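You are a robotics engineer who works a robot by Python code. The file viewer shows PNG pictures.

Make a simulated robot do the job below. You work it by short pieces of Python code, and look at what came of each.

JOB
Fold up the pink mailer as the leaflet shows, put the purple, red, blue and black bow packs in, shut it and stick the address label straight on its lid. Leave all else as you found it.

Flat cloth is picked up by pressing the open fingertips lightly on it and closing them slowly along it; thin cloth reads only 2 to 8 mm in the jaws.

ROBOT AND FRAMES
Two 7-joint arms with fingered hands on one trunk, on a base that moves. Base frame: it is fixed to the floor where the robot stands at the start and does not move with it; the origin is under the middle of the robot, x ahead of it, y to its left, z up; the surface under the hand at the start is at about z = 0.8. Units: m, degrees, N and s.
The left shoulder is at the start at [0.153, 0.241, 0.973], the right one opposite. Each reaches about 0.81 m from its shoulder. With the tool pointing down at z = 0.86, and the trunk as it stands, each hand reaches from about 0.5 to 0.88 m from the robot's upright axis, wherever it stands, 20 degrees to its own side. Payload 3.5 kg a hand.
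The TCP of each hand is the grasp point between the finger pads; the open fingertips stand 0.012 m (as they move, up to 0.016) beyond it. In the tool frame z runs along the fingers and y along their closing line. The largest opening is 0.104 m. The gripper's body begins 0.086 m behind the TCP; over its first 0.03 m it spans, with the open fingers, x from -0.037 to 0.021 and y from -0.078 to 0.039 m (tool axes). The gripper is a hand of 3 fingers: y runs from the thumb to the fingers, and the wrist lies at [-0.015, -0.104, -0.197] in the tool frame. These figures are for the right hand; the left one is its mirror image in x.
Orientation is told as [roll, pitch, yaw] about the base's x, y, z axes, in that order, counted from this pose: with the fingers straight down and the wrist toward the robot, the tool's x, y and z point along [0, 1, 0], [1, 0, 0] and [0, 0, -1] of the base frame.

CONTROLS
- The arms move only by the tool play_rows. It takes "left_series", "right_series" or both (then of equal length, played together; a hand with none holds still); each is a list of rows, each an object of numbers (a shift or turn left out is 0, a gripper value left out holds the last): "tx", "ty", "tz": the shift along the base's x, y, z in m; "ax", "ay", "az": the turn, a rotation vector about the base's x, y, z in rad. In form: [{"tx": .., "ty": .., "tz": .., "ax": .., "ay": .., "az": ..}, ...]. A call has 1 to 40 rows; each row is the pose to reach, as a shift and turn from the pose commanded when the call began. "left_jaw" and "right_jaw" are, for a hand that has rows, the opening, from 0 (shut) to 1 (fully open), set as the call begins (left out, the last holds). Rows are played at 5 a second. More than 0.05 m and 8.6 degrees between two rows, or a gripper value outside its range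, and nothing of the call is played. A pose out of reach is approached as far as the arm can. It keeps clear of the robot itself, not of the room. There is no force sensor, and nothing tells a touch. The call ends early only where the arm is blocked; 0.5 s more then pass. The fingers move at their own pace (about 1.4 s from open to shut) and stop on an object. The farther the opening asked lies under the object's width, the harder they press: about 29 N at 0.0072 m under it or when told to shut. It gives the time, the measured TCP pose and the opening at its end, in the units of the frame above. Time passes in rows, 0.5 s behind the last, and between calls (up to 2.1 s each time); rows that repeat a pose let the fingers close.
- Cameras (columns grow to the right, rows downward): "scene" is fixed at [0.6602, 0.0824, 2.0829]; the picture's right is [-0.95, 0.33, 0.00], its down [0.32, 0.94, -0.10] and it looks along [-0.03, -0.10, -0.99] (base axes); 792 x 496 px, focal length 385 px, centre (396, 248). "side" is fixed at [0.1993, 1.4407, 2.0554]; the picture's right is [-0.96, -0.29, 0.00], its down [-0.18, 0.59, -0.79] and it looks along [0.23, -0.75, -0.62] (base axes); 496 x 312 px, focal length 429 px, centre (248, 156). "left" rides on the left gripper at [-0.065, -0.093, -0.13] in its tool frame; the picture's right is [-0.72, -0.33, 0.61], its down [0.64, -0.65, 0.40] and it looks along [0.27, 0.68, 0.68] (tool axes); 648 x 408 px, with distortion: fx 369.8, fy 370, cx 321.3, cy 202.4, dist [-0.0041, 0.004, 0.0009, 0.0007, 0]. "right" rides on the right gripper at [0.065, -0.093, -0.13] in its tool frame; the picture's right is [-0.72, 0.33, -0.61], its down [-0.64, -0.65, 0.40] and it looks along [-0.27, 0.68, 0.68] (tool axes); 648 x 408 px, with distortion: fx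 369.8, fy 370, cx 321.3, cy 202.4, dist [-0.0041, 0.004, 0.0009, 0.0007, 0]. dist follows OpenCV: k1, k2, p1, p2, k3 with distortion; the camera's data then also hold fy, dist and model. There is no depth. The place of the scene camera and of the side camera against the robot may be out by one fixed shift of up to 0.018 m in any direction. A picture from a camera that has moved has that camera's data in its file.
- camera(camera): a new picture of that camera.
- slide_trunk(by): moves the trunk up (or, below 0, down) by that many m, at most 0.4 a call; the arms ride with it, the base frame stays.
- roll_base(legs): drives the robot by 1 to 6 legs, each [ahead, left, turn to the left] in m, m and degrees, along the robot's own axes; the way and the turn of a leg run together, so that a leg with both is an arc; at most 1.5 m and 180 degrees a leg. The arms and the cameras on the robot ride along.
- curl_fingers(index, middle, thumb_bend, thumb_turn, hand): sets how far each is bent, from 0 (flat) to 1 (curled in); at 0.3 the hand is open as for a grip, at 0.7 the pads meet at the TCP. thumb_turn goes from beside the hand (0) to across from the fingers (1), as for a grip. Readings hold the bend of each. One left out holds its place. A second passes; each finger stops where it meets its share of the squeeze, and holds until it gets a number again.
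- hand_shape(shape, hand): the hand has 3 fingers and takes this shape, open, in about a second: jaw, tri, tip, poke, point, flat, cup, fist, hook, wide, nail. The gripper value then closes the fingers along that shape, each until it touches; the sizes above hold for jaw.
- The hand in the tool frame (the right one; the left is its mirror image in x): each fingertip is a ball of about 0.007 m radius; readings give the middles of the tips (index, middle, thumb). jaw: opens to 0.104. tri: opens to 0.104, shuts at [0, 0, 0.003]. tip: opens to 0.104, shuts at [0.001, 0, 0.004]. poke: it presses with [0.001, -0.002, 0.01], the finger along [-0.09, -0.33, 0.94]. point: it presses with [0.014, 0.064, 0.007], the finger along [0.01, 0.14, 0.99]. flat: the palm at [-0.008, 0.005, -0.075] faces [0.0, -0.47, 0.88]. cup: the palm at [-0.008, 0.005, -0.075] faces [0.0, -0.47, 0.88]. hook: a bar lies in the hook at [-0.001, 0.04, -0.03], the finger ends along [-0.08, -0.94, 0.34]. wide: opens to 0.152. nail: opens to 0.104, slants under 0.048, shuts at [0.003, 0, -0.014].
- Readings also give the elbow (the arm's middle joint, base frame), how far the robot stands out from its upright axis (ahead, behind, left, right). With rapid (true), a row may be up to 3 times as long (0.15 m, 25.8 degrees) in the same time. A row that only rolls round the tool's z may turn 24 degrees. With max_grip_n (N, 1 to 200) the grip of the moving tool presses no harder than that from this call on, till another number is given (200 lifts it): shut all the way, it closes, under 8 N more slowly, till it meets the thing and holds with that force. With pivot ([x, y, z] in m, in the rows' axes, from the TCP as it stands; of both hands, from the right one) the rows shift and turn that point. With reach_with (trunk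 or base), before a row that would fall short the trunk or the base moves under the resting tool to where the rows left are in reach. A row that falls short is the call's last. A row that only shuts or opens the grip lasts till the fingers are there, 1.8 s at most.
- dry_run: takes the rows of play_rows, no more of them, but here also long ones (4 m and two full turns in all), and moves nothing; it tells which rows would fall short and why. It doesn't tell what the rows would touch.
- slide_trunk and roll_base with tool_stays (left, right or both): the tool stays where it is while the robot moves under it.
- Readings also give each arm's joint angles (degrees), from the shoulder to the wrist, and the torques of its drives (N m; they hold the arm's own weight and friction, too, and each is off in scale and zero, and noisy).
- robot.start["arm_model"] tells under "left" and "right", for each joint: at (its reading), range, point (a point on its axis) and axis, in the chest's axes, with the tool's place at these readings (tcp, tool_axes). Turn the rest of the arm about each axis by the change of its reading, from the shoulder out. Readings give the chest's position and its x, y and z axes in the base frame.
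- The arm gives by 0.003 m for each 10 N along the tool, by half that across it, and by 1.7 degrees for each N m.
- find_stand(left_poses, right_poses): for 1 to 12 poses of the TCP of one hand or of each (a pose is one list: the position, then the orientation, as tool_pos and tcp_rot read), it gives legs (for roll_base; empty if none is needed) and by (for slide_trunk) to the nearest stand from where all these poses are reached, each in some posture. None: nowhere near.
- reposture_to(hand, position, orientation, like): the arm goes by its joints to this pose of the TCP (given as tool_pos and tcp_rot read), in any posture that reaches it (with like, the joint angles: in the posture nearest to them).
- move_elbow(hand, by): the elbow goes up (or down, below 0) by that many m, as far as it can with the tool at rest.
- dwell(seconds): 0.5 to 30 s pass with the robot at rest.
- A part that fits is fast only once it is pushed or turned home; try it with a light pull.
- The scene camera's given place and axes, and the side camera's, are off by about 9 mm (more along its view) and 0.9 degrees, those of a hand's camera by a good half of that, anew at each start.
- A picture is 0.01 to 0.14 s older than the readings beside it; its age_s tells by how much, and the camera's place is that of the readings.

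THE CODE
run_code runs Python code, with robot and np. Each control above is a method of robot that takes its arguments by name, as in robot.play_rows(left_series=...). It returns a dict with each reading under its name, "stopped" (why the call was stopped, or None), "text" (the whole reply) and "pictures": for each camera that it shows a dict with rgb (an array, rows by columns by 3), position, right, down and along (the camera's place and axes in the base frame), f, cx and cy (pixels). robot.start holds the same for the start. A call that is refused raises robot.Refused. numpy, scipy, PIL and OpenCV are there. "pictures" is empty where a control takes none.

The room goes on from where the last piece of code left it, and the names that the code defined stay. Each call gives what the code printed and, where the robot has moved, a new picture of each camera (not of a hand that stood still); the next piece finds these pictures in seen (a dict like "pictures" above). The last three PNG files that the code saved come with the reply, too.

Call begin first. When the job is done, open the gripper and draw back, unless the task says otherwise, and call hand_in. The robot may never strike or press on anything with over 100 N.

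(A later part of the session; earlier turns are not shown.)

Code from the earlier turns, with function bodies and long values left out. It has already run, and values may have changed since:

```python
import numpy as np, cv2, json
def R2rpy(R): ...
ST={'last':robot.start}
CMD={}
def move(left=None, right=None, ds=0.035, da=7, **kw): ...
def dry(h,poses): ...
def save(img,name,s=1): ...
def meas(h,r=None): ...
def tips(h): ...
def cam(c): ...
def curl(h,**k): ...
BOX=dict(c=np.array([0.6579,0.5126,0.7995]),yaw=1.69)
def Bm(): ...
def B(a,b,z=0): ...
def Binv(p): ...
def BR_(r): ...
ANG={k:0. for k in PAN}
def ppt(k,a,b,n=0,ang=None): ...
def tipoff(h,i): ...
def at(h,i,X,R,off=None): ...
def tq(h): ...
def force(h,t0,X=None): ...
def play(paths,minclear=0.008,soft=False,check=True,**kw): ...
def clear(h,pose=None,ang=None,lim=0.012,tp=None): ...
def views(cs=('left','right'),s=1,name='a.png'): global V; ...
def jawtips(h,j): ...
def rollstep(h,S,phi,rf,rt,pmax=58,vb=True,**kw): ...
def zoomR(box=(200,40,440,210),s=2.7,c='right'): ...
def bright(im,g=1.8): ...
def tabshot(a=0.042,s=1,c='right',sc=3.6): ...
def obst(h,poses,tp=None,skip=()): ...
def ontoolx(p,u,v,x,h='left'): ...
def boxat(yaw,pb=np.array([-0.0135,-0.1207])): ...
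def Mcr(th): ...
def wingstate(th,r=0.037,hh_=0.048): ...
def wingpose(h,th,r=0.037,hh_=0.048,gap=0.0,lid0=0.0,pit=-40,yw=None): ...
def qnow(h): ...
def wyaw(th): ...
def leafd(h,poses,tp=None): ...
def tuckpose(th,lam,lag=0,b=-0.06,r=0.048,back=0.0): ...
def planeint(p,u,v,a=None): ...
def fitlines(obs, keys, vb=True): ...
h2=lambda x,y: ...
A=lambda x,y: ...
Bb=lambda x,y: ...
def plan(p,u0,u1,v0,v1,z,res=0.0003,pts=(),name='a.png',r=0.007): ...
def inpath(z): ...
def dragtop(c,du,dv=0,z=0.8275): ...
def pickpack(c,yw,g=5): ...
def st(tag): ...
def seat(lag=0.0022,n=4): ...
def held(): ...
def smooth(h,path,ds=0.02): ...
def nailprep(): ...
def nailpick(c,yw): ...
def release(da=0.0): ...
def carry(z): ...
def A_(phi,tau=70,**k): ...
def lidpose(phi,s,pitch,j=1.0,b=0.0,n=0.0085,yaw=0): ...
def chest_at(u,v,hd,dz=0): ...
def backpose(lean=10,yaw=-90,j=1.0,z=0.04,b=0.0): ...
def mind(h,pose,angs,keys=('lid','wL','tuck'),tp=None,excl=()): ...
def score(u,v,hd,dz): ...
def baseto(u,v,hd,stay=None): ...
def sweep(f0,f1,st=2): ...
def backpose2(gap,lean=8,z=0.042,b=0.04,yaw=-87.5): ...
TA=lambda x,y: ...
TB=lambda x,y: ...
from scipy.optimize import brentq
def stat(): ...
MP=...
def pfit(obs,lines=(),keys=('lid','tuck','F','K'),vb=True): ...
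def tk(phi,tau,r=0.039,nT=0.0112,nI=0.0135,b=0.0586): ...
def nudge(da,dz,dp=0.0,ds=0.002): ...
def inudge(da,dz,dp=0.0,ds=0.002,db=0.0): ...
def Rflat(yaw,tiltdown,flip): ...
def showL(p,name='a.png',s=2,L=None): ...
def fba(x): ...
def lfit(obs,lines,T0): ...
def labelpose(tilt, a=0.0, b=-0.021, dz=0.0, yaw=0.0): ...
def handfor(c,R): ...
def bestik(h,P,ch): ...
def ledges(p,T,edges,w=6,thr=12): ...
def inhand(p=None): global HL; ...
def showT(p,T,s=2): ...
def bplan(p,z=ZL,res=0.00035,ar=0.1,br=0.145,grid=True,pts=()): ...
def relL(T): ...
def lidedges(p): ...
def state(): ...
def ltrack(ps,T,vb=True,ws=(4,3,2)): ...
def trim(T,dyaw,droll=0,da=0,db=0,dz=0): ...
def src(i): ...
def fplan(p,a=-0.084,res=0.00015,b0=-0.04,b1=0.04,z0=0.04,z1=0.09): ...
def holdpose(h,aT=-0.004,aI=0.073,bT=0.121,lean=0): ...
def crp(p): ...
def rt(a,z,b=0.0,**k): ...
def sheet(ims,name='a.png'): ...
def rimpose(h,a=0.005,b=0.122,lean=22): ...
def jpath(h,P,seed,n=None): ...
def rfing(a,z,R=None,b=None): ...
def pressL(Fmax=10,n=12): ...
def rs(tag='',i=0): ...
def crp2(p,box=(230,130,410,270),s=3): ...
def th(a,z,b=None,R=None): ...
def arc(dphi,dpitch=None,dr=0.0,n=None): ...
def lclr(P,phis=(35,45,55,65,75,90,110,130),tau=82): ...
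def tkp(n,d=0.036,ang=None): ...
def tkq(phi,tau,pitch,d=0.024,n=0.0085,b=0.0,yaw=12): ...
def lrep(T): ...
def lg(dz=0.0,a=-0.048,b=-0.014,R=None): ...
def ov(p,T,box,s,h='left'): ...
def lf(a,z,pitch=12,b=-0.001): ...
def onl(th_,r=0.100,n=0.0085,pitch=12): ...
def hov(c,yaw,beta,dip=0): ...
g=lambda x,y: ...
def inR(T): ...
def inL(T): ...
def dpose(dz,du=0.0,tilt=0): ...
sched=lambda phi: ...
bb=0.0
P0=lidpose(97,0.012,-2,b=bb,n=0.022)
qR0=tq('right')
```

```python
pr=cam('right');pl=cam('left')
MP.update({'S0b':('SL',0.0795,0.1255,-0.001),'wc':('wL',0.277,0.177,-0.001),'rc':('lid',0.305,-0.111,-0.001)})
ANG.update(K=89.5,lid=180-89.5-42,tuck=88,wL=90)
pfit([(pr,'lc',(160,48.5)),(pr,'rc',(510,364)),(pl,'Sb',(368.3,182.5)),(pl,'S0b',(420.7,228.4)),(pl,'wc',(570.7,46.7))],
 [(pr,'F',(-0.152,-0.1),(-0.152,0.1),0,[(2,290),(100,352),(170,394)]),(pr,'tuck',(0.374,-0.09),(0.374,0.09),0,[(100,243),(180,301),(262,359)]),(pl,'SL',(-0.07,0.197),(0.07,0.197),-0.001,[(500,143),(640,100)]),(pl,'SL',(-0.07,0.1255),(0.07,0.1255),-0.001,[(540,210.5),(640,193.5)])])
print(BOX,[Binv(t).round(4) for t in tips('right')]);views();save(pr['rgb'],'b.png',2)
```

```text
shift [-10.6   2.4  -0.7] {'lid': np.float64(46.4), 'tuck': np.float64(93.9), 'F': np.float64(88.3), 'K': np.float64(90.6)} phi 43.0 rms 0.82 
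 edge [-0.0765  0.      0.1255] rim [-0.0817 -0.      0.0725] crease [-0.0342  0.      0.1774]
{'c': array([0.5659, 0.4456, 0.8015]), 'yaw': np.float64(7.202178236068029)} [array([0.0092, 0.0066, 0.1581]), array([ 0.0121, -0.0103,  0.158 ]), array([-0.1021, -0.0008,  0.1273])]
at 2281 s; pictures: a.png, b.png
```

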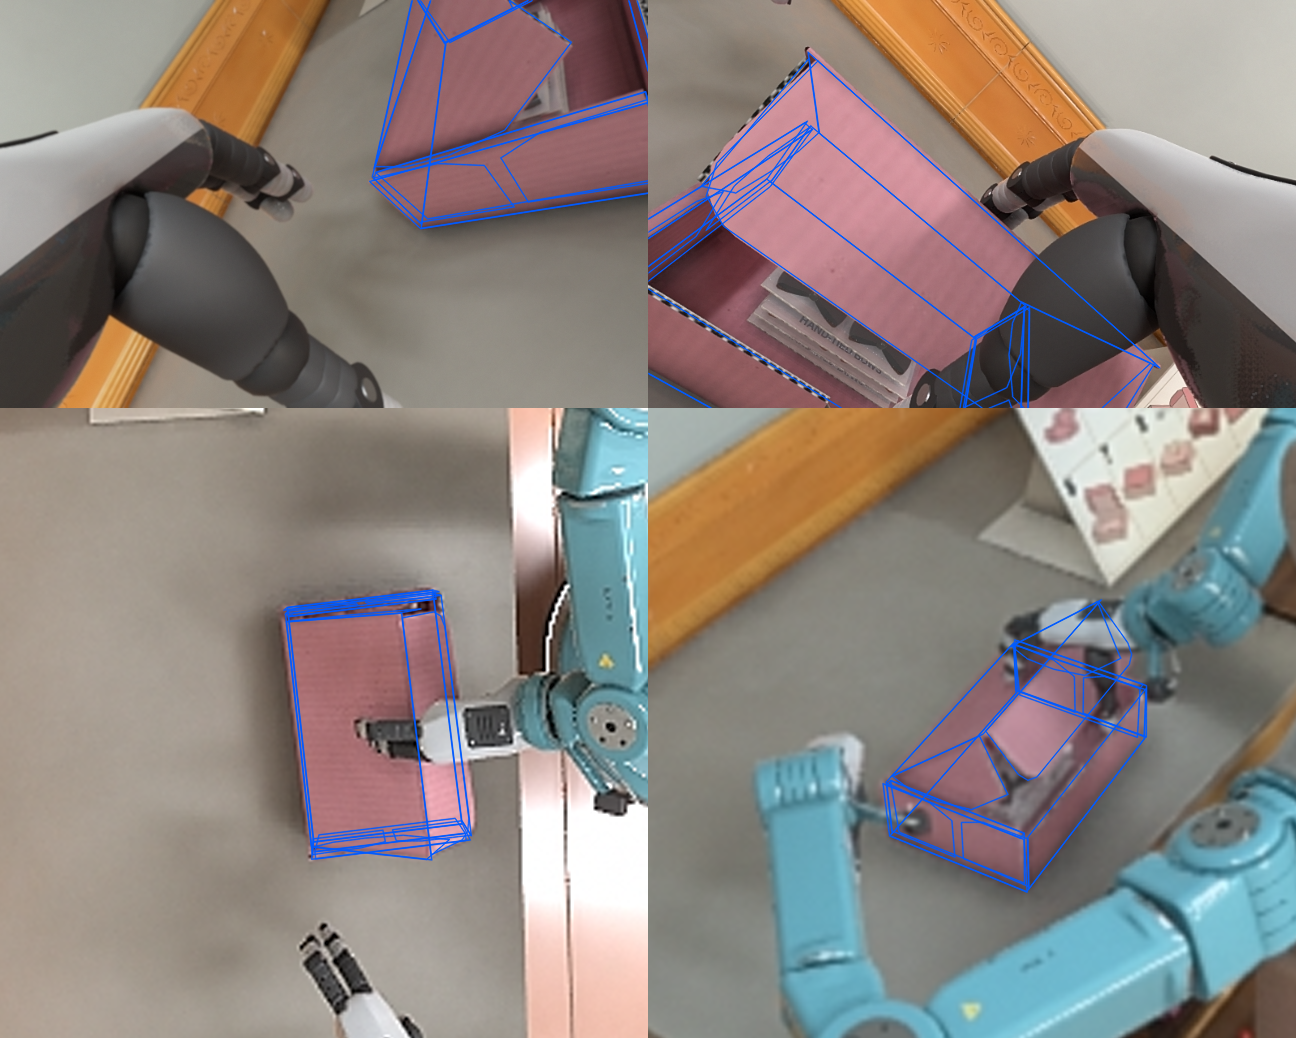

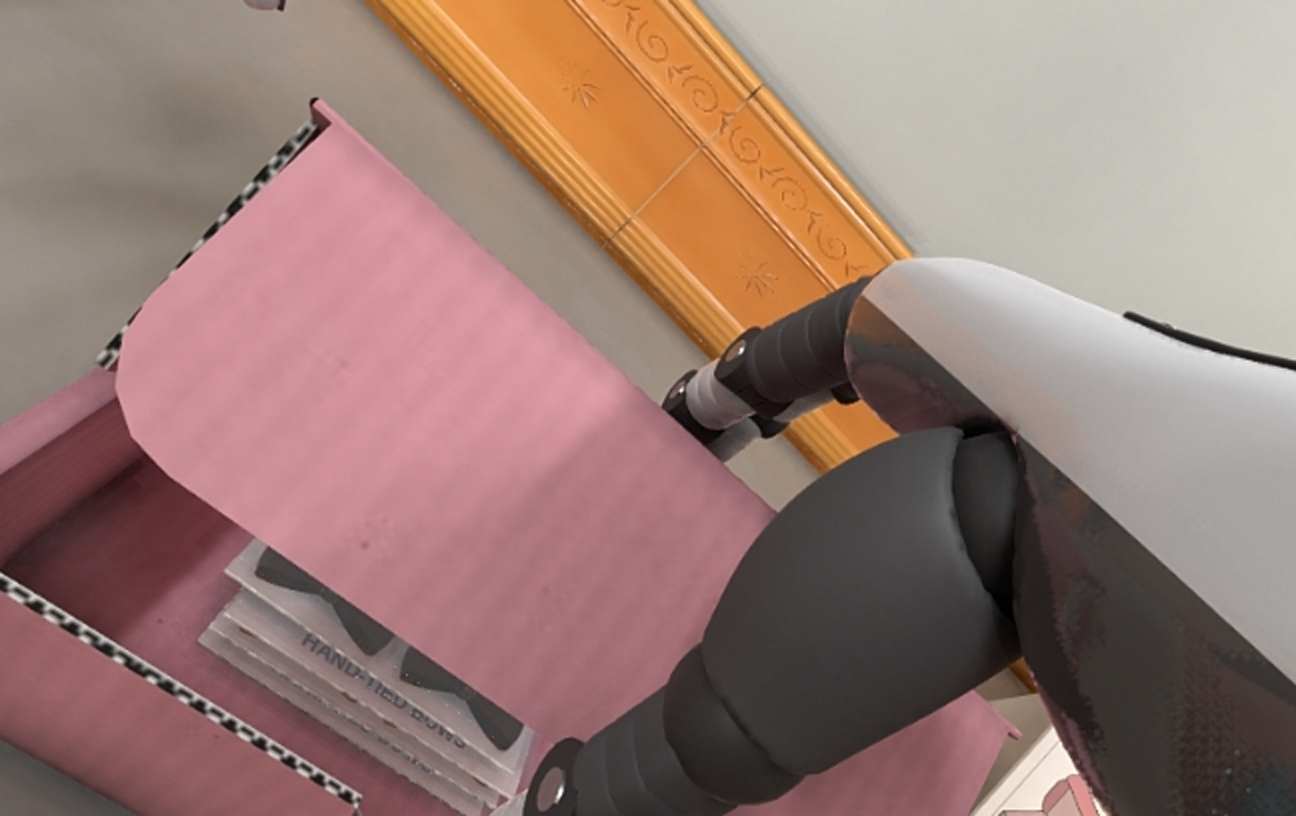

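```python
curl('right',thumb_bend=0.42);curl('right',thumb_bend=0.42);print(ST['last']['right_fingertips'],[Binv(t).round(4) for t in tips('right')])
offI=tipoff('right',0);offT=tipoff('right',2)
def tk(phi,tau,r=0.037,nT=0.0112,nI=0.0125,b=0.0):
    ang=A_(phi,tau);T=Binv(ppt('tuck',0.306+r,b,-nT,ang))
    o=offI-offT;D=np.hypot(o[1],o[2])
    I=lambda s:Binv(ppt('lid',0.306-s,b,-nI,ang))
    s=brentq(lambda s:np.hypot(*(I(s)-T)[[0,2]])-D,0.0,0.13)
    d=I(s)-T;pt=-(np.degrees(np.arctan2(d[2],d[0]))+np.degrees(np.arctan2(o[2],o[1])))
    return at('right',2,B(*T),BR_([0,pt,0]),offT)
for f,t in [(43,75),(40,88),(36,96),(32,102),(26,105),(21,103)]:
    P=tk(f,t);print(f,t,R2rpy(Bm().T@P[1]).round(1),Binv(P[0]+P[1]@offI).round(4),Binv(P[0]+P[1]@offT).round(4),Binv(ppt('tuck',0.373,0,0,A_(f,t))).round(4),clear('right',P,A_(f,t),0.004))
print(R2rpy(Bm().T@CMD['right'][1]).round(1),dry('right',[tk(43,75),tk(36,96),tk(26,105),tk(21,103)]).split('\n')[0])
```

```text
[[0.0047, 0.0412, 0.0066], [-0.011, 0.058, 0.004], [0.0022, -0.0445, 0.0029]] [array([-0.0035,  0.0052,  0.1503]), array([ 0.0122, -0.0103,  0.1574]), array([-0.0869,  0.0014,  0.1304])]
43 75 [-0.   8.6 -0. ] [0.0126 0.0025 0.1508] [-0.0716  0.      0.1673] [-0.0911 -0.      0.1419] ['tuck-thb25 3']
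40 88 [-0.   2.6 -0. ] [0.0128 0.0025 0.1437] [-0.0727 -0.      0.1513] [-0.0844  0.      0.1215] ['tuck-thb25 3']
36 96 [-0.  -2.5  0. ] [0.0113 0.0025 0.1364] [-0.0744 -0.      0.1364] [-0.0797  0.      0.1048] ['tuck-thb25 3']
32 102 [ 0. -7. -0.] [0.0101 0.0025 0.1297] [-0.0754 -0.      0.1229] [-0.0752 -0.      0.0909] ['tuck-thb25 3']
26 105 [  0.  -13.1  -0. ] [0.0062 0.0025 0.1213] [-0.0782  0.      0.1055] [-0.0729  0.      0.074 ] ['tuck-thb25 3']
21 103 [  0. -18.  -0.] [0.0009 0.0025 0.1153] [-0.0817  0.      0.0923] [-0.0748  0.      0.061 ] ['tuck-thb25 3']
[  0.  -16.    0.7] every row is in reach
at 2285 s; pictures: scene, right, side
```

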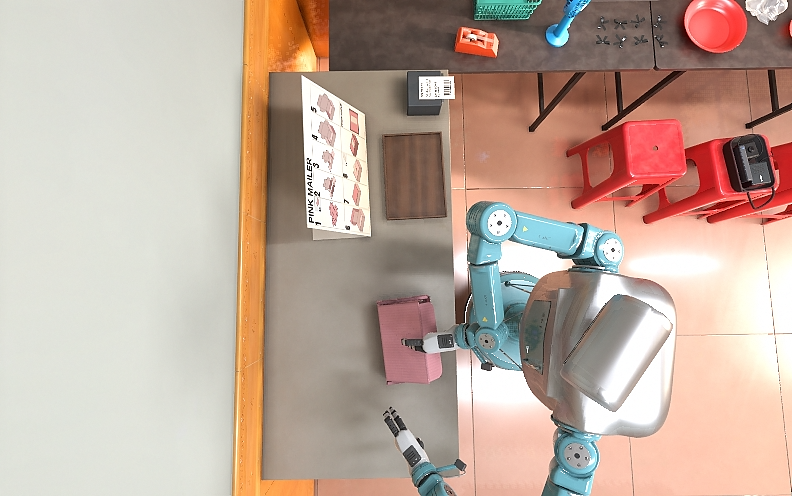

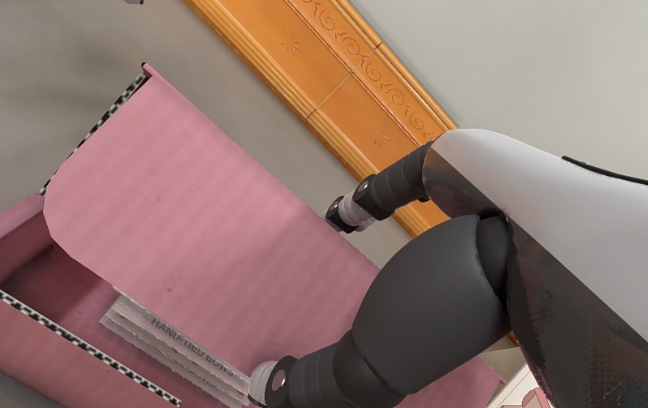

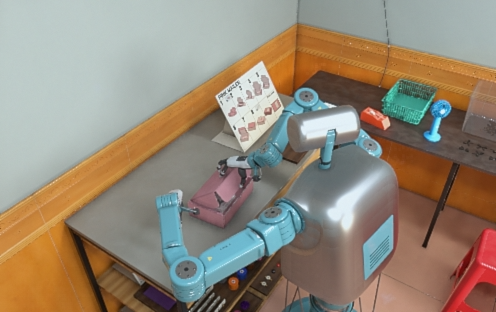

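```python
pr=cam('right');pl=cam('left');print(ST['last']['right_bend'],ST['last']['right_fingertips'])
save(pr['rgb'],'a.png',2);save(pl['rgb'][:260,320:],'b.png',3)
```

```text
[0.39, 0.3, 0.43, 0.98] [[0.0047, 0.0412, 0.0066], [-0.011, 0.058, 0.004], [0.0022, -0.0445, 0.0029]]
at 2285 s; pictures: a.png, b.png
```

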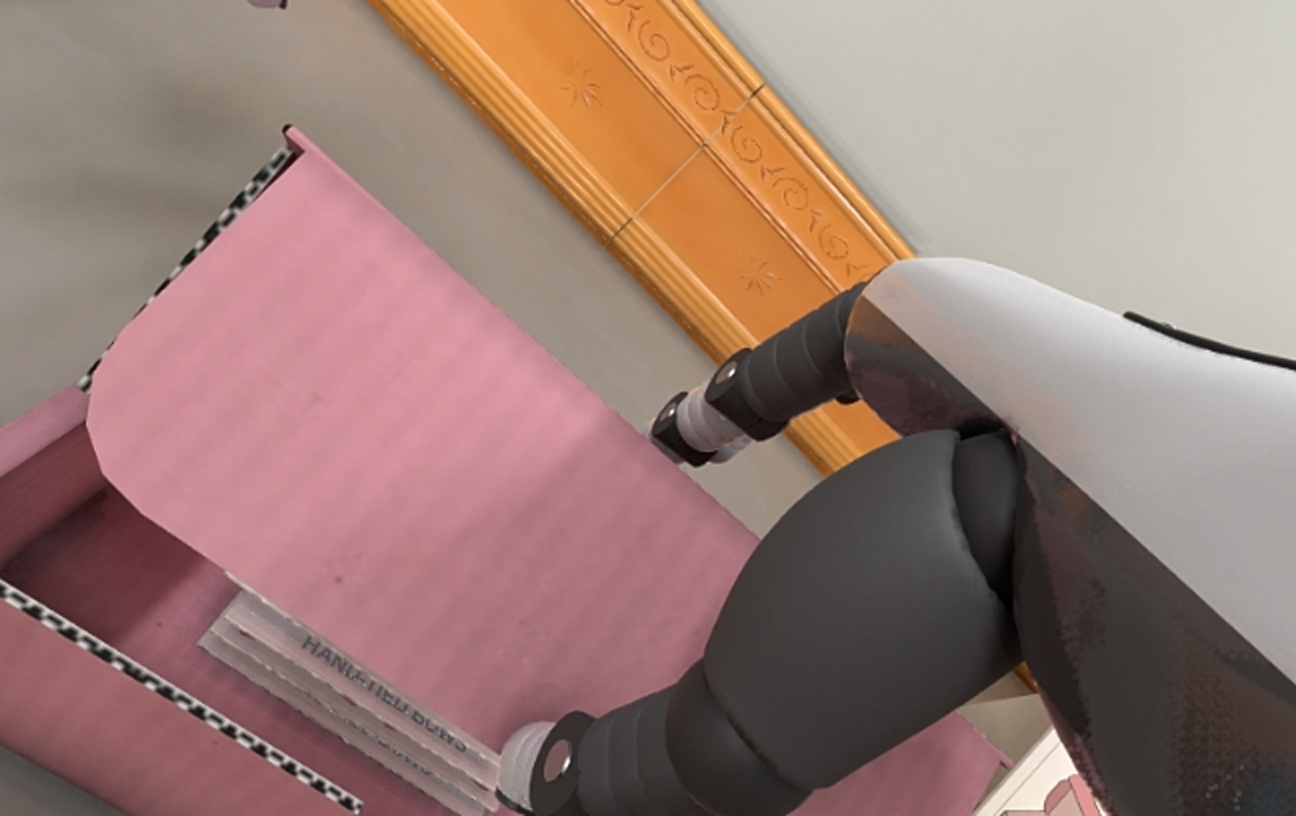

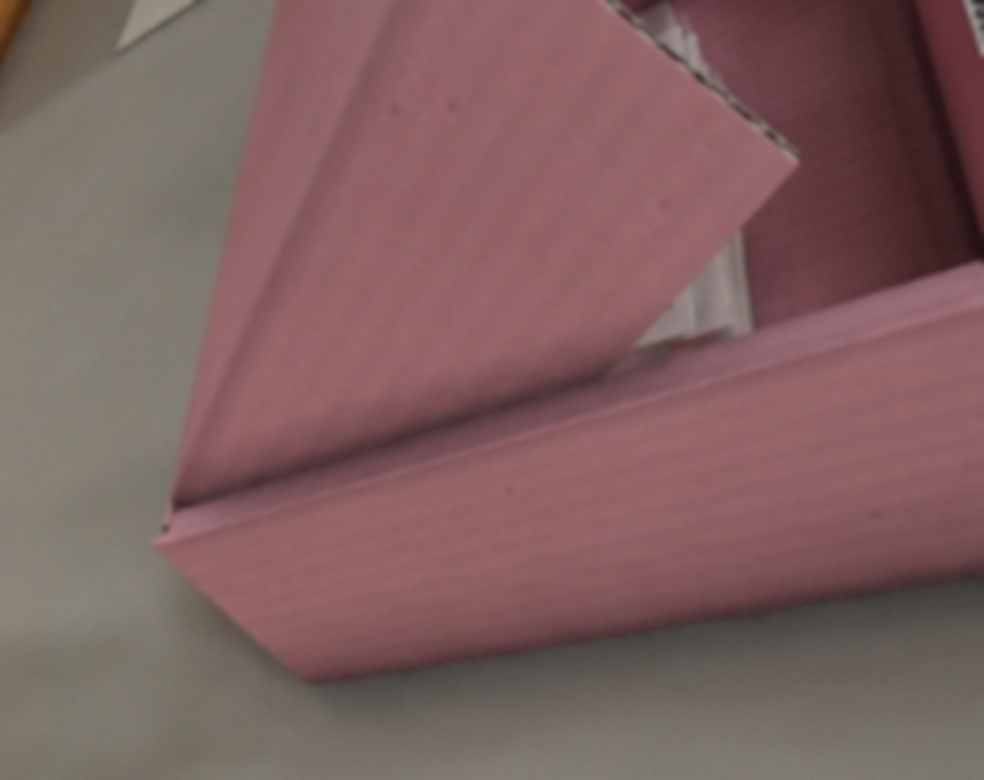

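```python
l3=lambda x,y:(320+(x+.5)/3-.5,(y+.5)/3-.5)
pfit([(pr,'lc',h2(288,129)),(pr,'rc',h2(1009,763)),(pl,'Sb',l3(154,544)),(pl,'S0b',l3(313,684)),(pl,'wc',l3(799,160))],
 [(pr,'F',(-0.152,-0.1),(-0.152,0.1),0,[h2(4,588),h2(200,710),h2(352,803)]),(pr,'tuck',(0.374,-0.09),(0.374,0.09),0,[h2(170,532),h2(350,656),h2(490,752)]),(pl,'SL',(-0.07,0.197),(0.07,0.197),-0.001,[l3(600,410),l3(980,297)]),(pl,'SL',(-0.07,0.1255),(0.07,0.1255),-0.001,[l3(700,621),l3(980,577)])])
print([Binv(t).round(4) for t in tips('right')],clear('right',meas('right'),None,0.02))
X=tips('right');print('nI',[(X[0]-ppt('lid',0.3,0))@(ppt('lid',0.3,0,-1)-ppt('lid',0.3,0))],'nT',(X[2]-ppt('tuck',0.34,0))@(ppt('tuck',0.34,0,-1)-ppt('tuck',0.34,0)))
```

```text
shift [-2.5 -0.5  0. ] {'lid': np.float64(49.8), 'tuck': np.float64(92.2), 'F': np.float64(89.1), 'K': np.float64(90.2)} phi 40.0 rms 0.76 
 edge [-0.0801  0.      0.1184] rim [-0.0807 -0.      0.0725] crease [-0.0391  0.      0.1713]
[array([-0.001 ,  0.0057,  0.1503]), array([ 0.0147, -0.0098,  0.1574]), array([-0.0844,  0.0019,  0.1304])] ['lid-idx13 0', 'tuck-thb25 3']
nI [np.float64(0.008423595666151357)] nT 0.010730636073349765
at 2285 s; pictures: none, as the robot has not moved
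```

```python
kw=dict(nT=0.0095,nI=0.009,b=0.002)
fs=np.linspace(40,30,11);path=[tk(f,np.interp(f,[30,35,40],[104,95,90]),r=np.interp(f,[30,40],[0.042,0.059]),**kw) for f in fs]
print((path[0][0]-CMD['right'][0]).round(4),R2rpy(Bm().T@path[0][1]).round(1),R2rpy(Bm().T@path[-1][1]).round(1))
qR0=tq('right');move(right=path[0],ds=0.002,da=1.5);play({'right':path[1:]})
pr=cam('right');pl=cam('left');print(ST['last']['right_bend'],[Binv(t).round(4) for t in tips('right')],force('right',qR0).round(1))
save(pr['rgb'],'a.png',2);save(pl['rgb'][:260,320:],'b.png',3)
```

```text
[ 0.0005 -0.0001  0.0019] [ -0.  -14.9  -0. ] [-0.  -9.8 -0. ]
[0.4, 0.3, 0.42, 0.98] [array([0.0103, 0.004 , 0.125 ]), array([ 0.0264, -0.0117,  0.1304]), array([-0.0722, -0.0006,  0.1143])] [-2.5 -1.   2.3]
at 2288 s; pictures: scene, right, side, a.png, b.png
```

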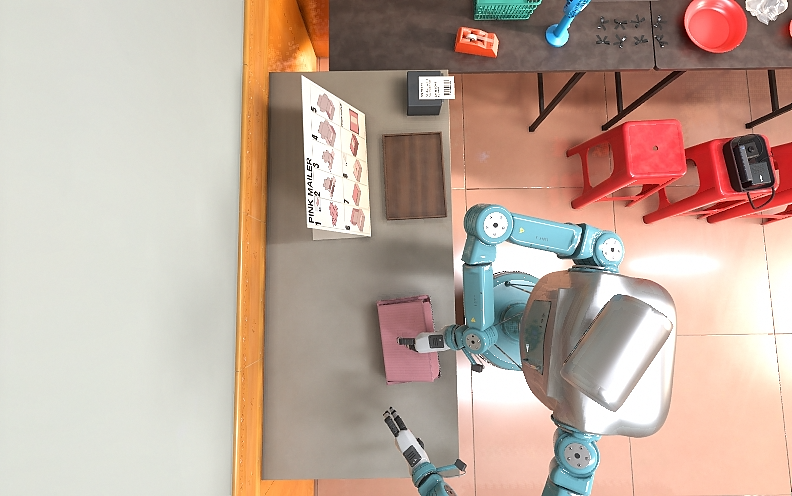

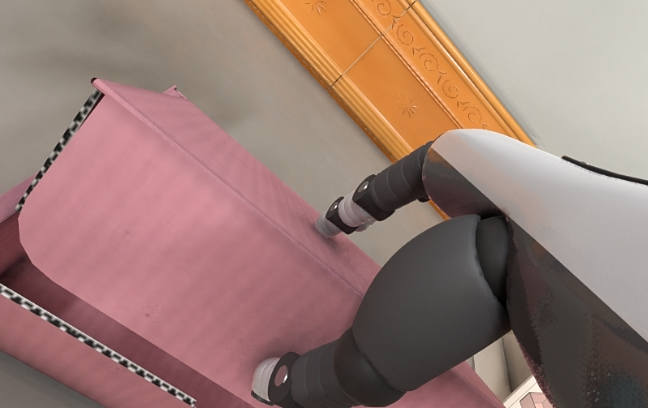

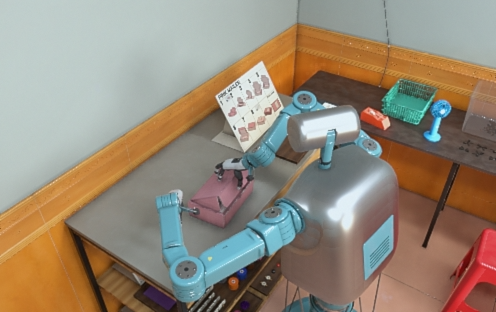

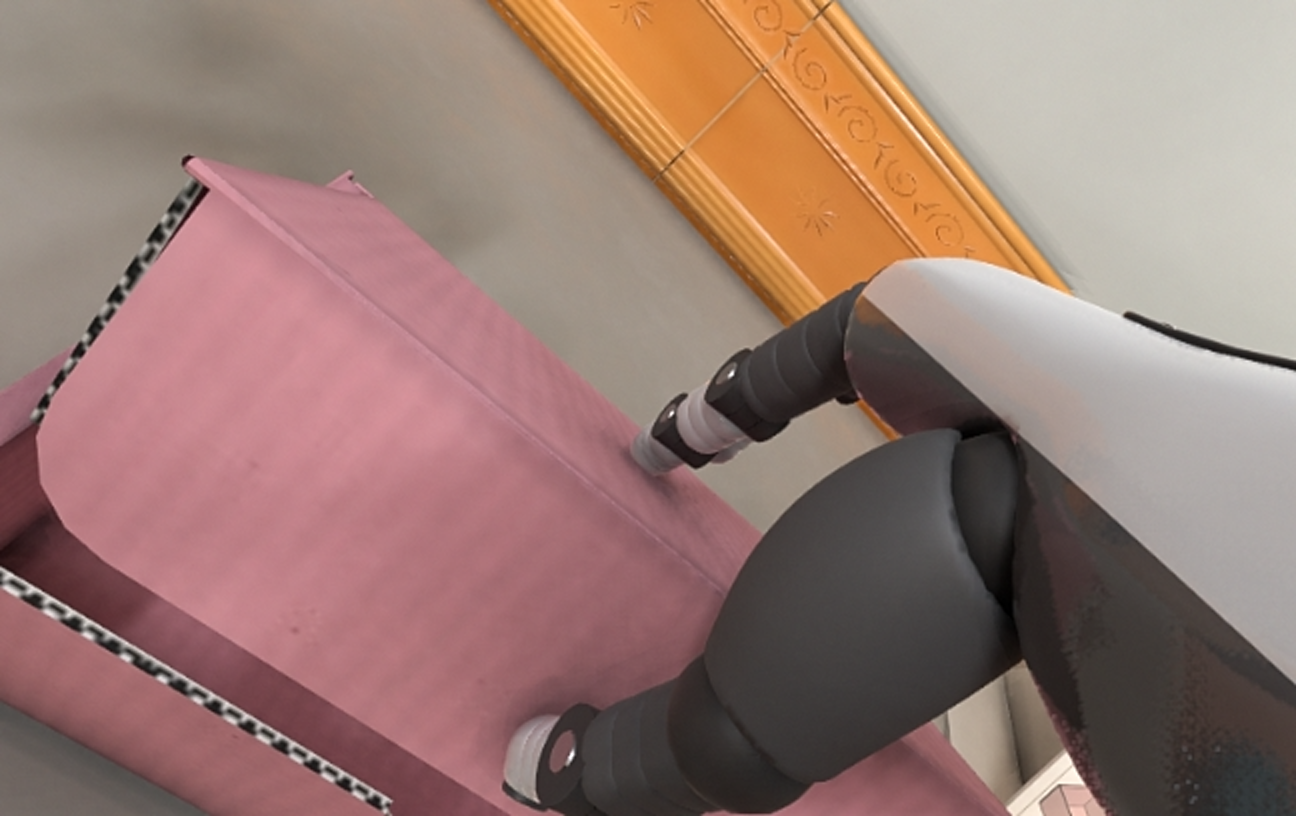

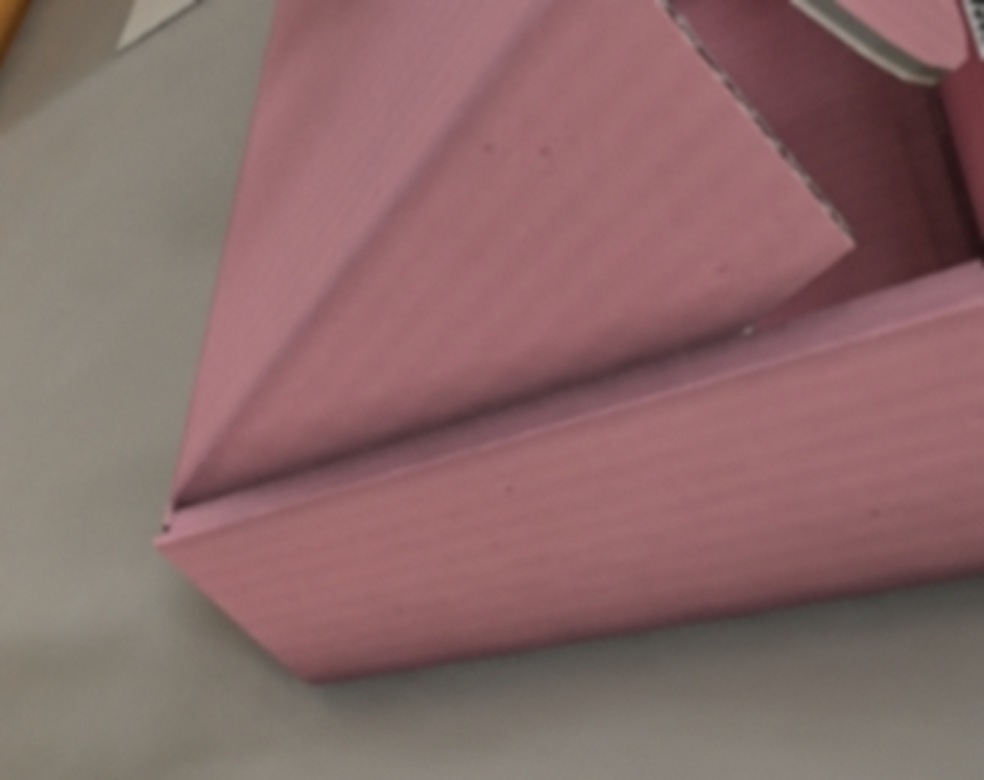

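```python
ANG.update(lid=180-ANG['K']-30,tuck=103)
pfit([(pr,'lc',h2(187,160)),(pr,'Sb',h2(350,172)),(pl,'Sb',l3(154,544)),(pl,'S0b',l3(313,684)),(pl,'wc',l3(855,244))],
 [(pr,'F',(-0.152,-0.1),(-0.152,0.1),0,[h2(4,579),h2(200,695),h2(385,803)]),(pr,'tuck',(0.374,-0.09),(0.374,0.09),0,[h2(120,573),h2(300,689),h2(495,810)]),(pl,'SL',(-0.07,0.197),(0.07,0.197),-0.001,[l3(600,410),l3(980,297)]),(pl,'SL',(-0.07,0.1255),(0.07,0.1255),-0.001,[l3(700,621),l3(980,577)])])
e_=Binv(ppt('tuck',0.373,0));r_=Binv(ppt('F',-0.152,0))
if e_[0]-r_[0]>0.0035:
    play({'right':[tk(f,np.interp(f,[22,26,30],[104,106,104.5]),r=0.042,**kw) for f in np.linspace(29,22,8)]})
    ANG.update(lid=180-ANG['K']-22,tuck=103)
    pr=cam('right');pl=cam('left');print([Binv(t).round(4) for t in tips('right')],force('right',qR0).round(1))
    save(pr['rgb'],'a.png',2);save(pl['rgb'][:260,320:],'b.png',3)
```

```text
shift [1.2 0.  0. ] {'lid': np.float64(57.1), 'tuck': np.float64(99.3), 'F': np.float64(87.7), 'K': np.float64(91.2)} phi 31.7 rms 1.12 
 edge [-0.079   0.      0.0913] rim [-0.0824  0.      0.0724] crease [-0.0534  0.      0.1532]
at 2288 s; pictures: none, as the robot has not moved
```

```python
play({'right':[tk(f,t,r=0.042,**kw) for f,t in zip(np.linspace(30,26,6),(106,109,111,112,112,112))]})
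pr=cam('right');pl=cam('left');print([Binv(t).round(4) for t in tips('right')],force('right',qR0).round(1))
save(pr['rgb'],'a.png',2);save(pl['rgb'][:260,320:],'b.png',3)
```

```text
[array([0.0115, 0.0039, 0.1153]), array([ 0.0272, -0.0119,  0.1218]), array([-0.0702, -0.0005,  0.0998])] [-1.2 -0.9  1.4]
at 2289 s; pictures: scene, right, side, a.png, b.png
```

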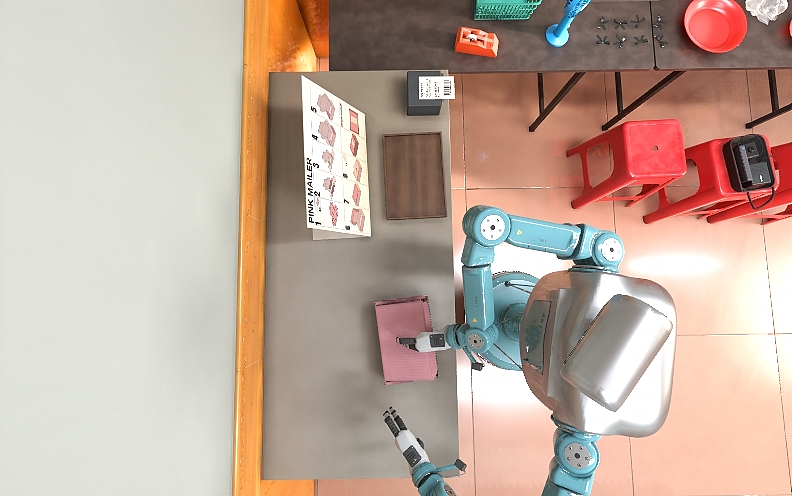

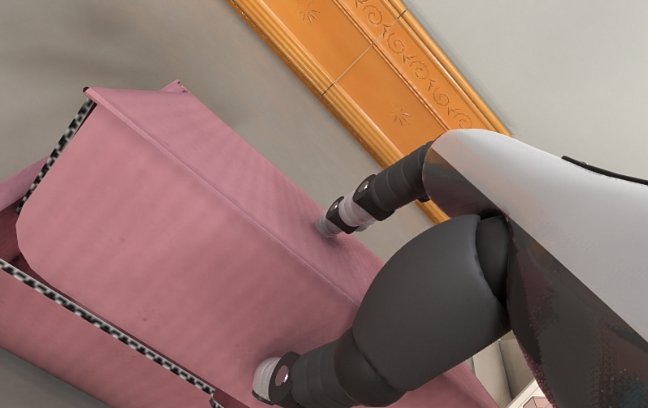

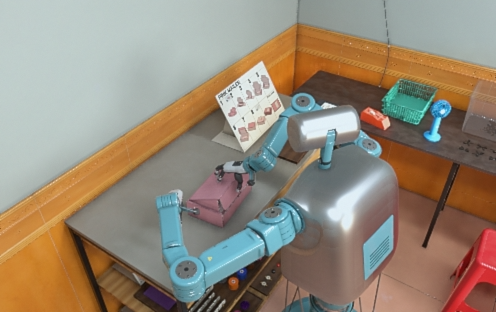

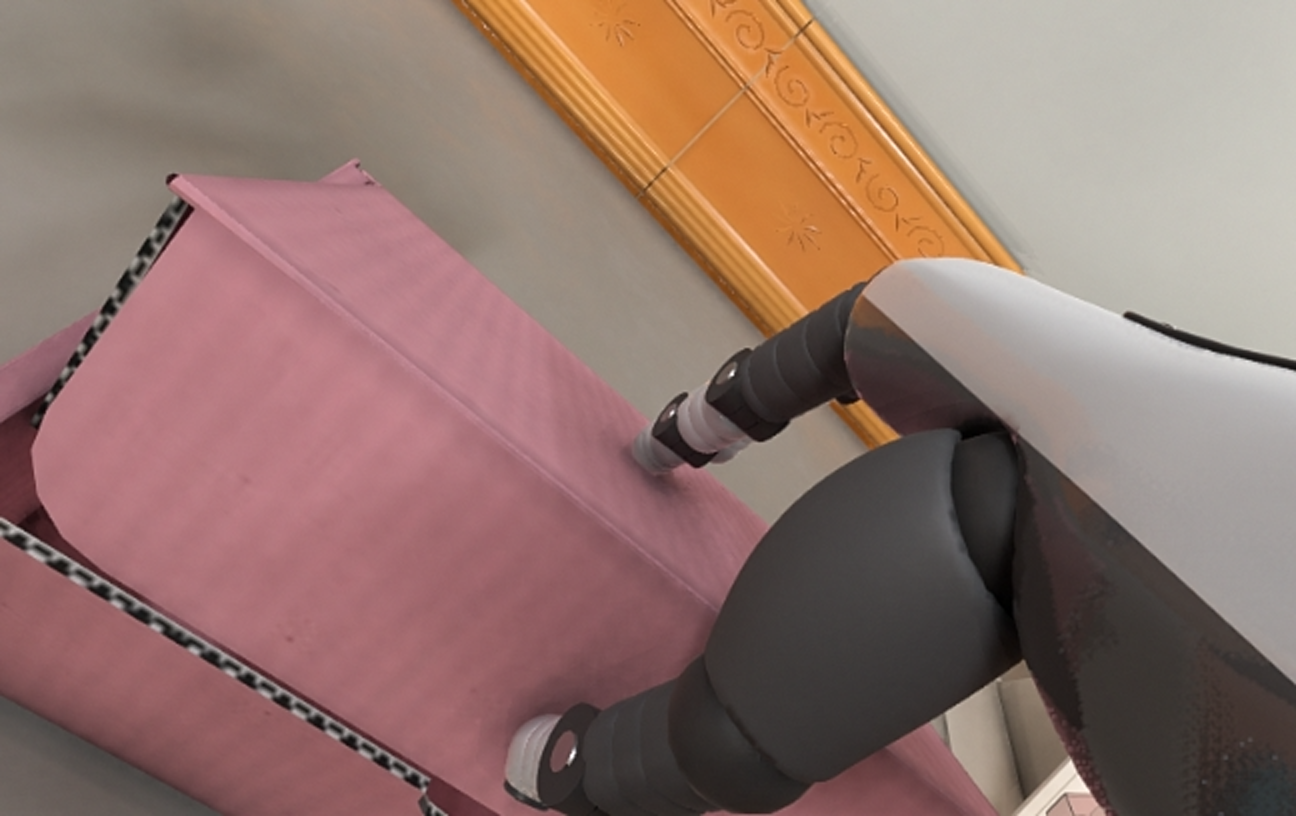

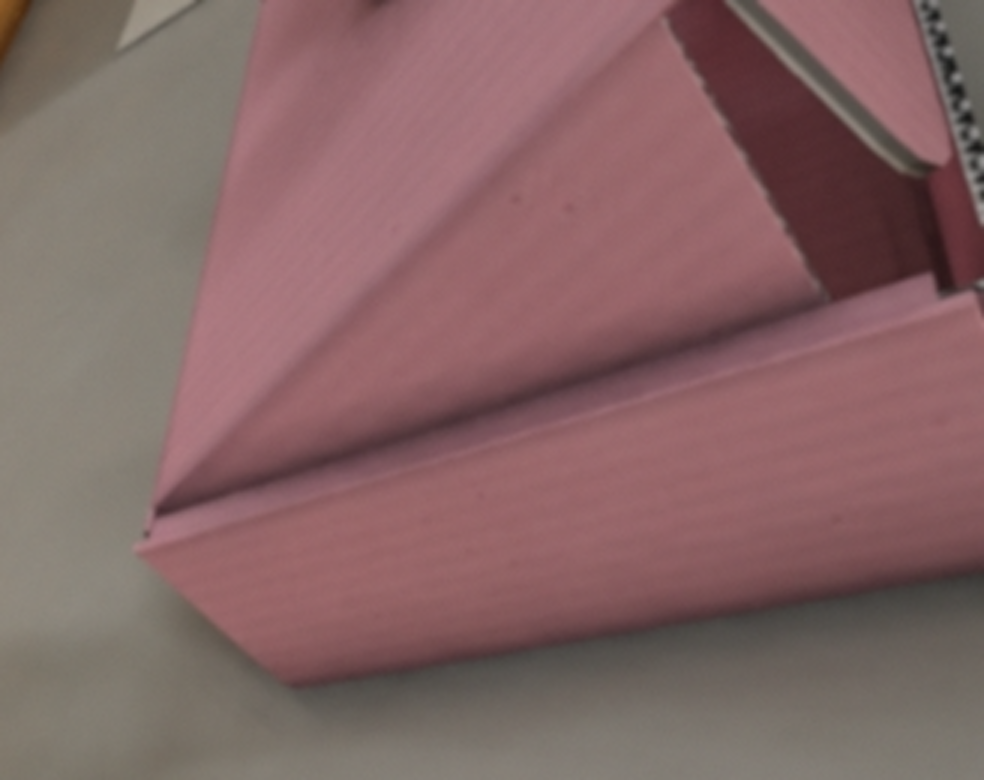

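```python
ANG.update(lid=180-ANG['K']-27,tuck=101)
pfit([(pr,'lc',h2(172,178)),(pr,'Sb',h2(357,159)),(pl,'Sb',l3(132,551)),(pl,'S0b',l3(293,688)),(pl,'Sf',l3(970,293))],
 [(pr,'F',(-0.152,-0.1),(-0.152,0.1),0,[h2(4,527),h2(200,647),h2(420,780)]),(pr,'tuck',(0.374,-0.09),(0.374,0.09),0,[h2(115,575),h2(300,690),h2(495,810)]),(pl,'F',(-0.152,-0.1),(-0.152,0.1),0,[l3(926,4),l3(975,180)]),(pl,'tuck',(0.306,0.108),(0.358,0.108),0,[l3(740,6),l3(890,150)]),(pl,'SL',(-0.07,0.1255),(0.07,0.1255),-0.001,[l3(700,619),l3(980,573)])])
print('edge L/R',Binv(ppt('tuck',0.373,0.08)),Binv(ppt('tuck',0.373,-0.08)));views()
```

```text
shift [ 7.6 -0.6  0.5] {'lid': np.float64(61.5), 'tuck': np.float64(100.9), 'F': np.float64(87.5), 'K': np.float64(92.3)} phi 26.2 rms 1.21 
 edge [-0.0796  0.      0.0755] rim [-0.0827  0.      0.0724] crease [-0.062  -0.      0.1402]
edge L/R [-0.0796  0.08    0.0755] [-0.0796 -0.08    0.0755]
at 2289 s; pictures: a.png
```

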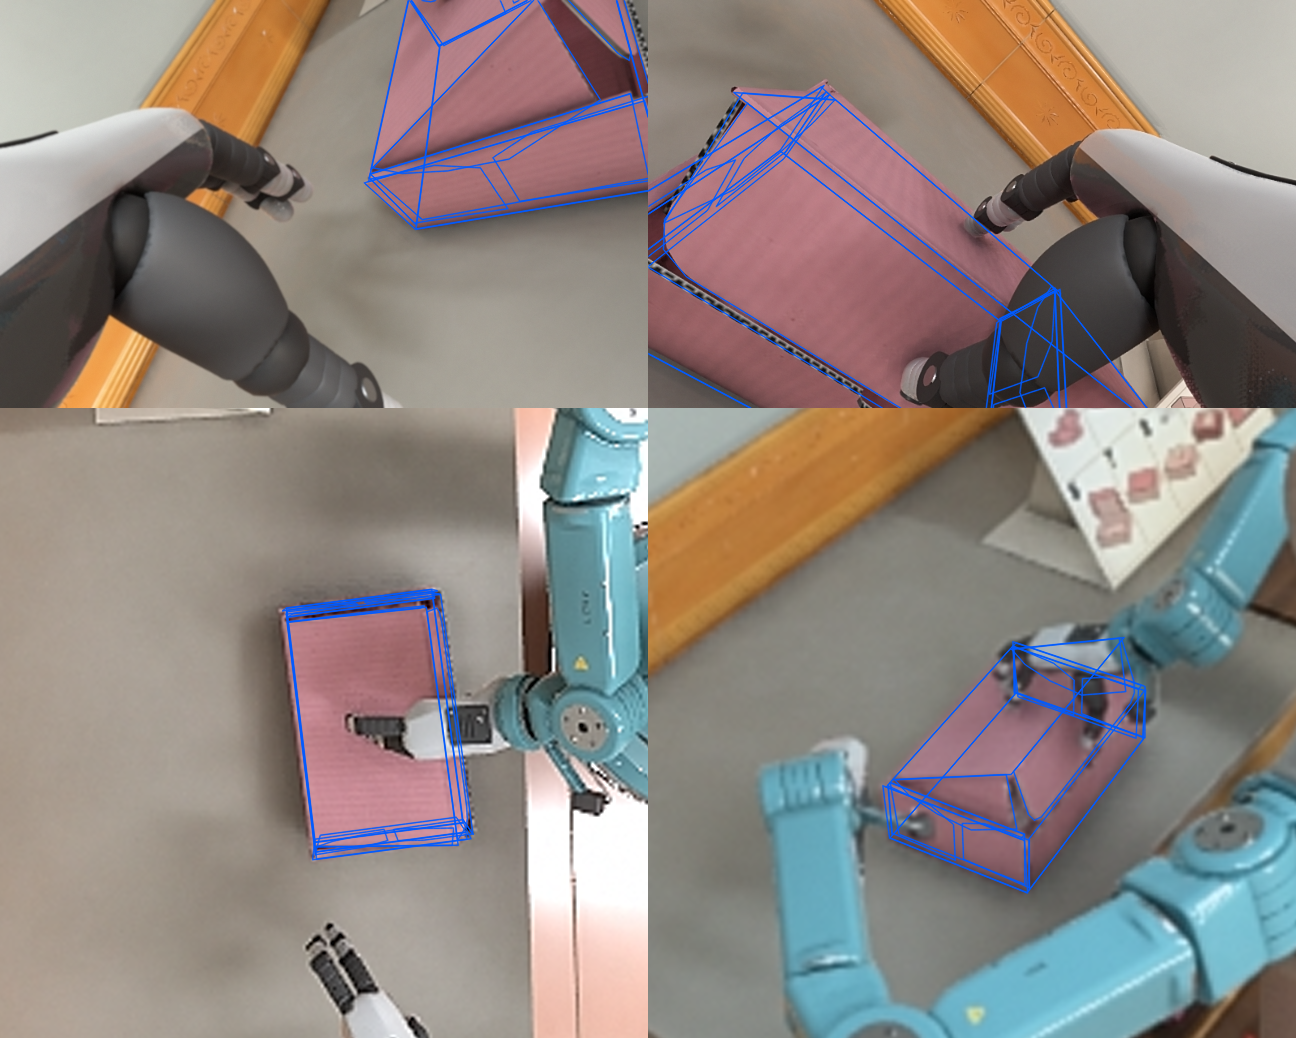

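```python
qR0=tq('right')
nudge(0.0015,-0.005,-1.8);print(force('right',qR0).round(1))
nudge(-0.0005,-0.006,-2.2);print(force('right',qR0).round(1),[Binv(t).round(4) for t in tips('right')])
pr=cam('right');pl=cam('left');save(pr['rgb'],'a.png',2);save(pl['rgb'][:260,320:],'b.png',3)
```

```text
[ 0.1 -0.1 -0.7]
[-0.1  0.4 -0.4] [array([0.0027, 0.0042, 0.109 ]), array([ 0.0178, -0.0117,  0.1164]), array([-0.0778,  0.0005,  0.0879])]
at 2291 s; pictures: scene, right, side, a.png, b.png
```

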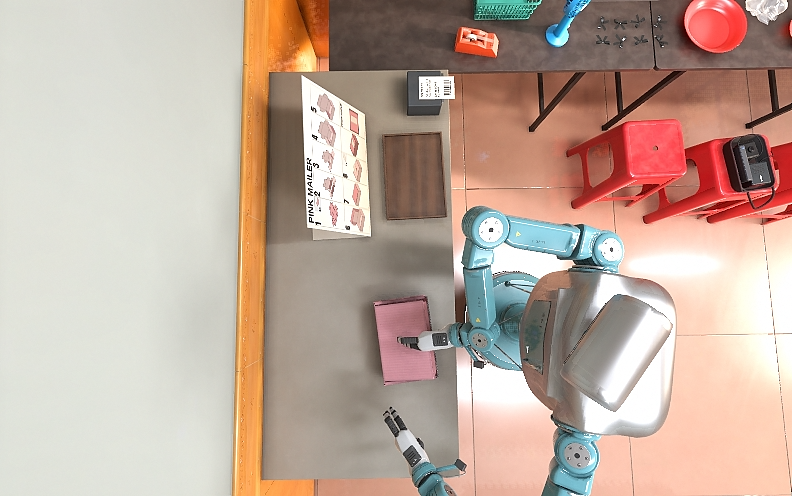

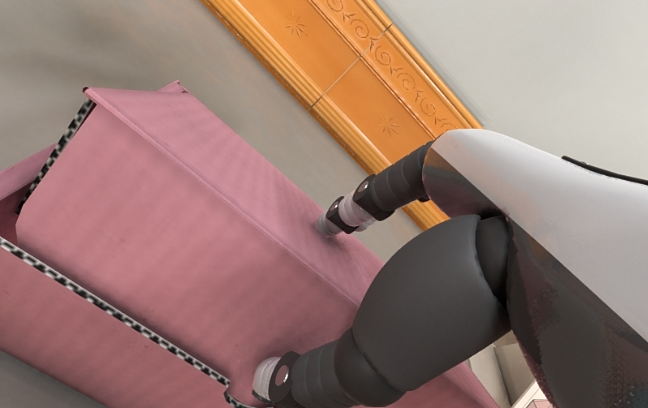

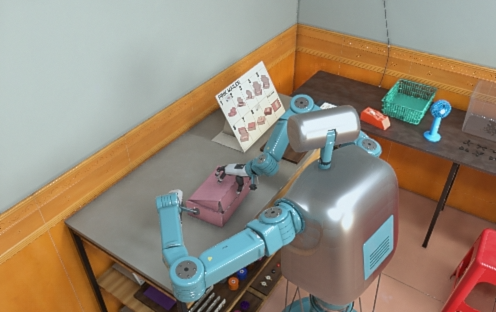

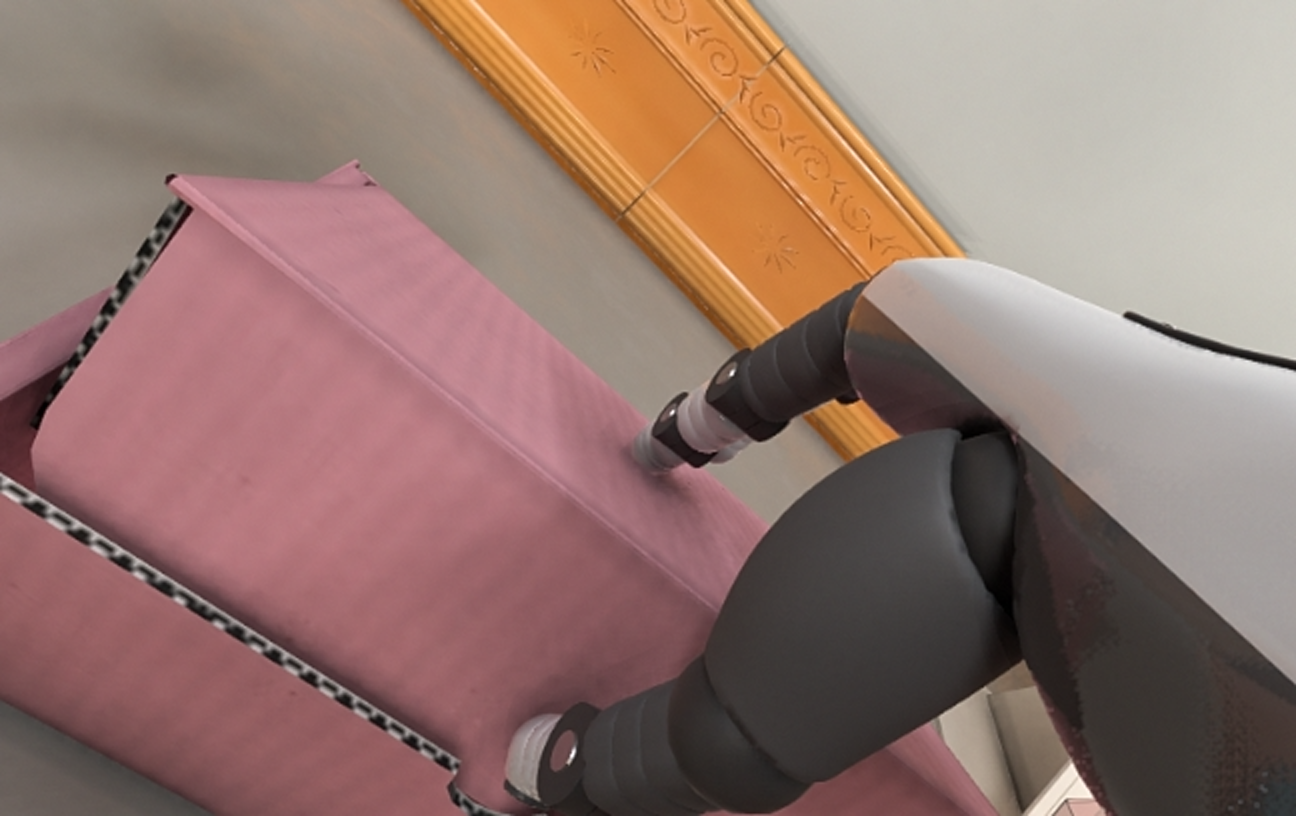

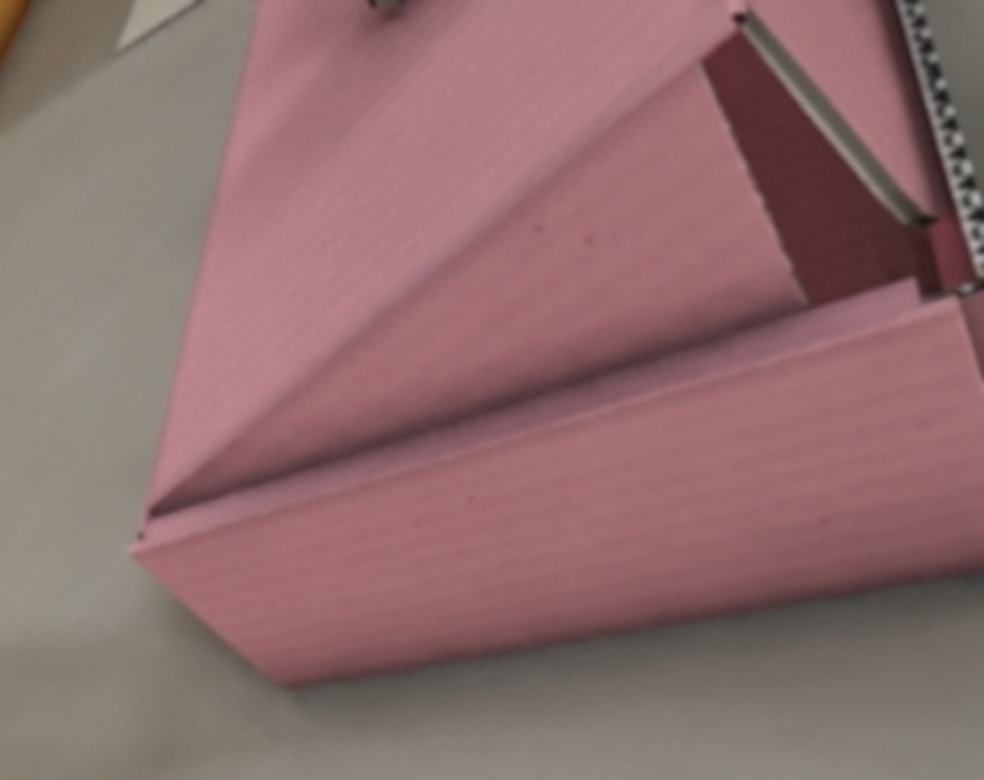

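```python
inudge(0,-0.001,2)
curl('right',thumb_bend=0.28);print(ST['last']['right_bend'],[Binv(t).round(4) for t in tips('right')])
inudge(0,-0.003,8);inudge(-0.002,-0.005,12)
print([Binv(t).round(4) for t in tips('right')])
inudge(-0.003,-0.010,5)
ANG.update(K=90.5,lid=180-90.5-8,tuck=94)
p=stat()
```

```text
[0.39, 0.3, 0.3, 0.98] [array([0.0061, 0.0027, 0.1104]), array([ 0.0177, -0.0116,  0.1167]), array([-0.0957, -0.0013,  0.0885])]
[array([0.005 , 0.0047, 0.1039]), array([ 0.0174, -0.0106,  0.1059]), array([-0.0985, -0.0003,  0.1172])]
tips [array([0.0012, 0.0054, 0.093 ]), array([ 0.0137, -0.0099,  0.0939]), array([-0.1008,  0.0002,  0.1153])] F R [ 1.8 -0.1 -0.9] L [-1.2  0.9  3.9] Ltips [np.float64(0.0669), np.float64(0.0802), np.float64(0.0043)]
at 2297 s; pictures: scene, right, side, a.png, b.png
```

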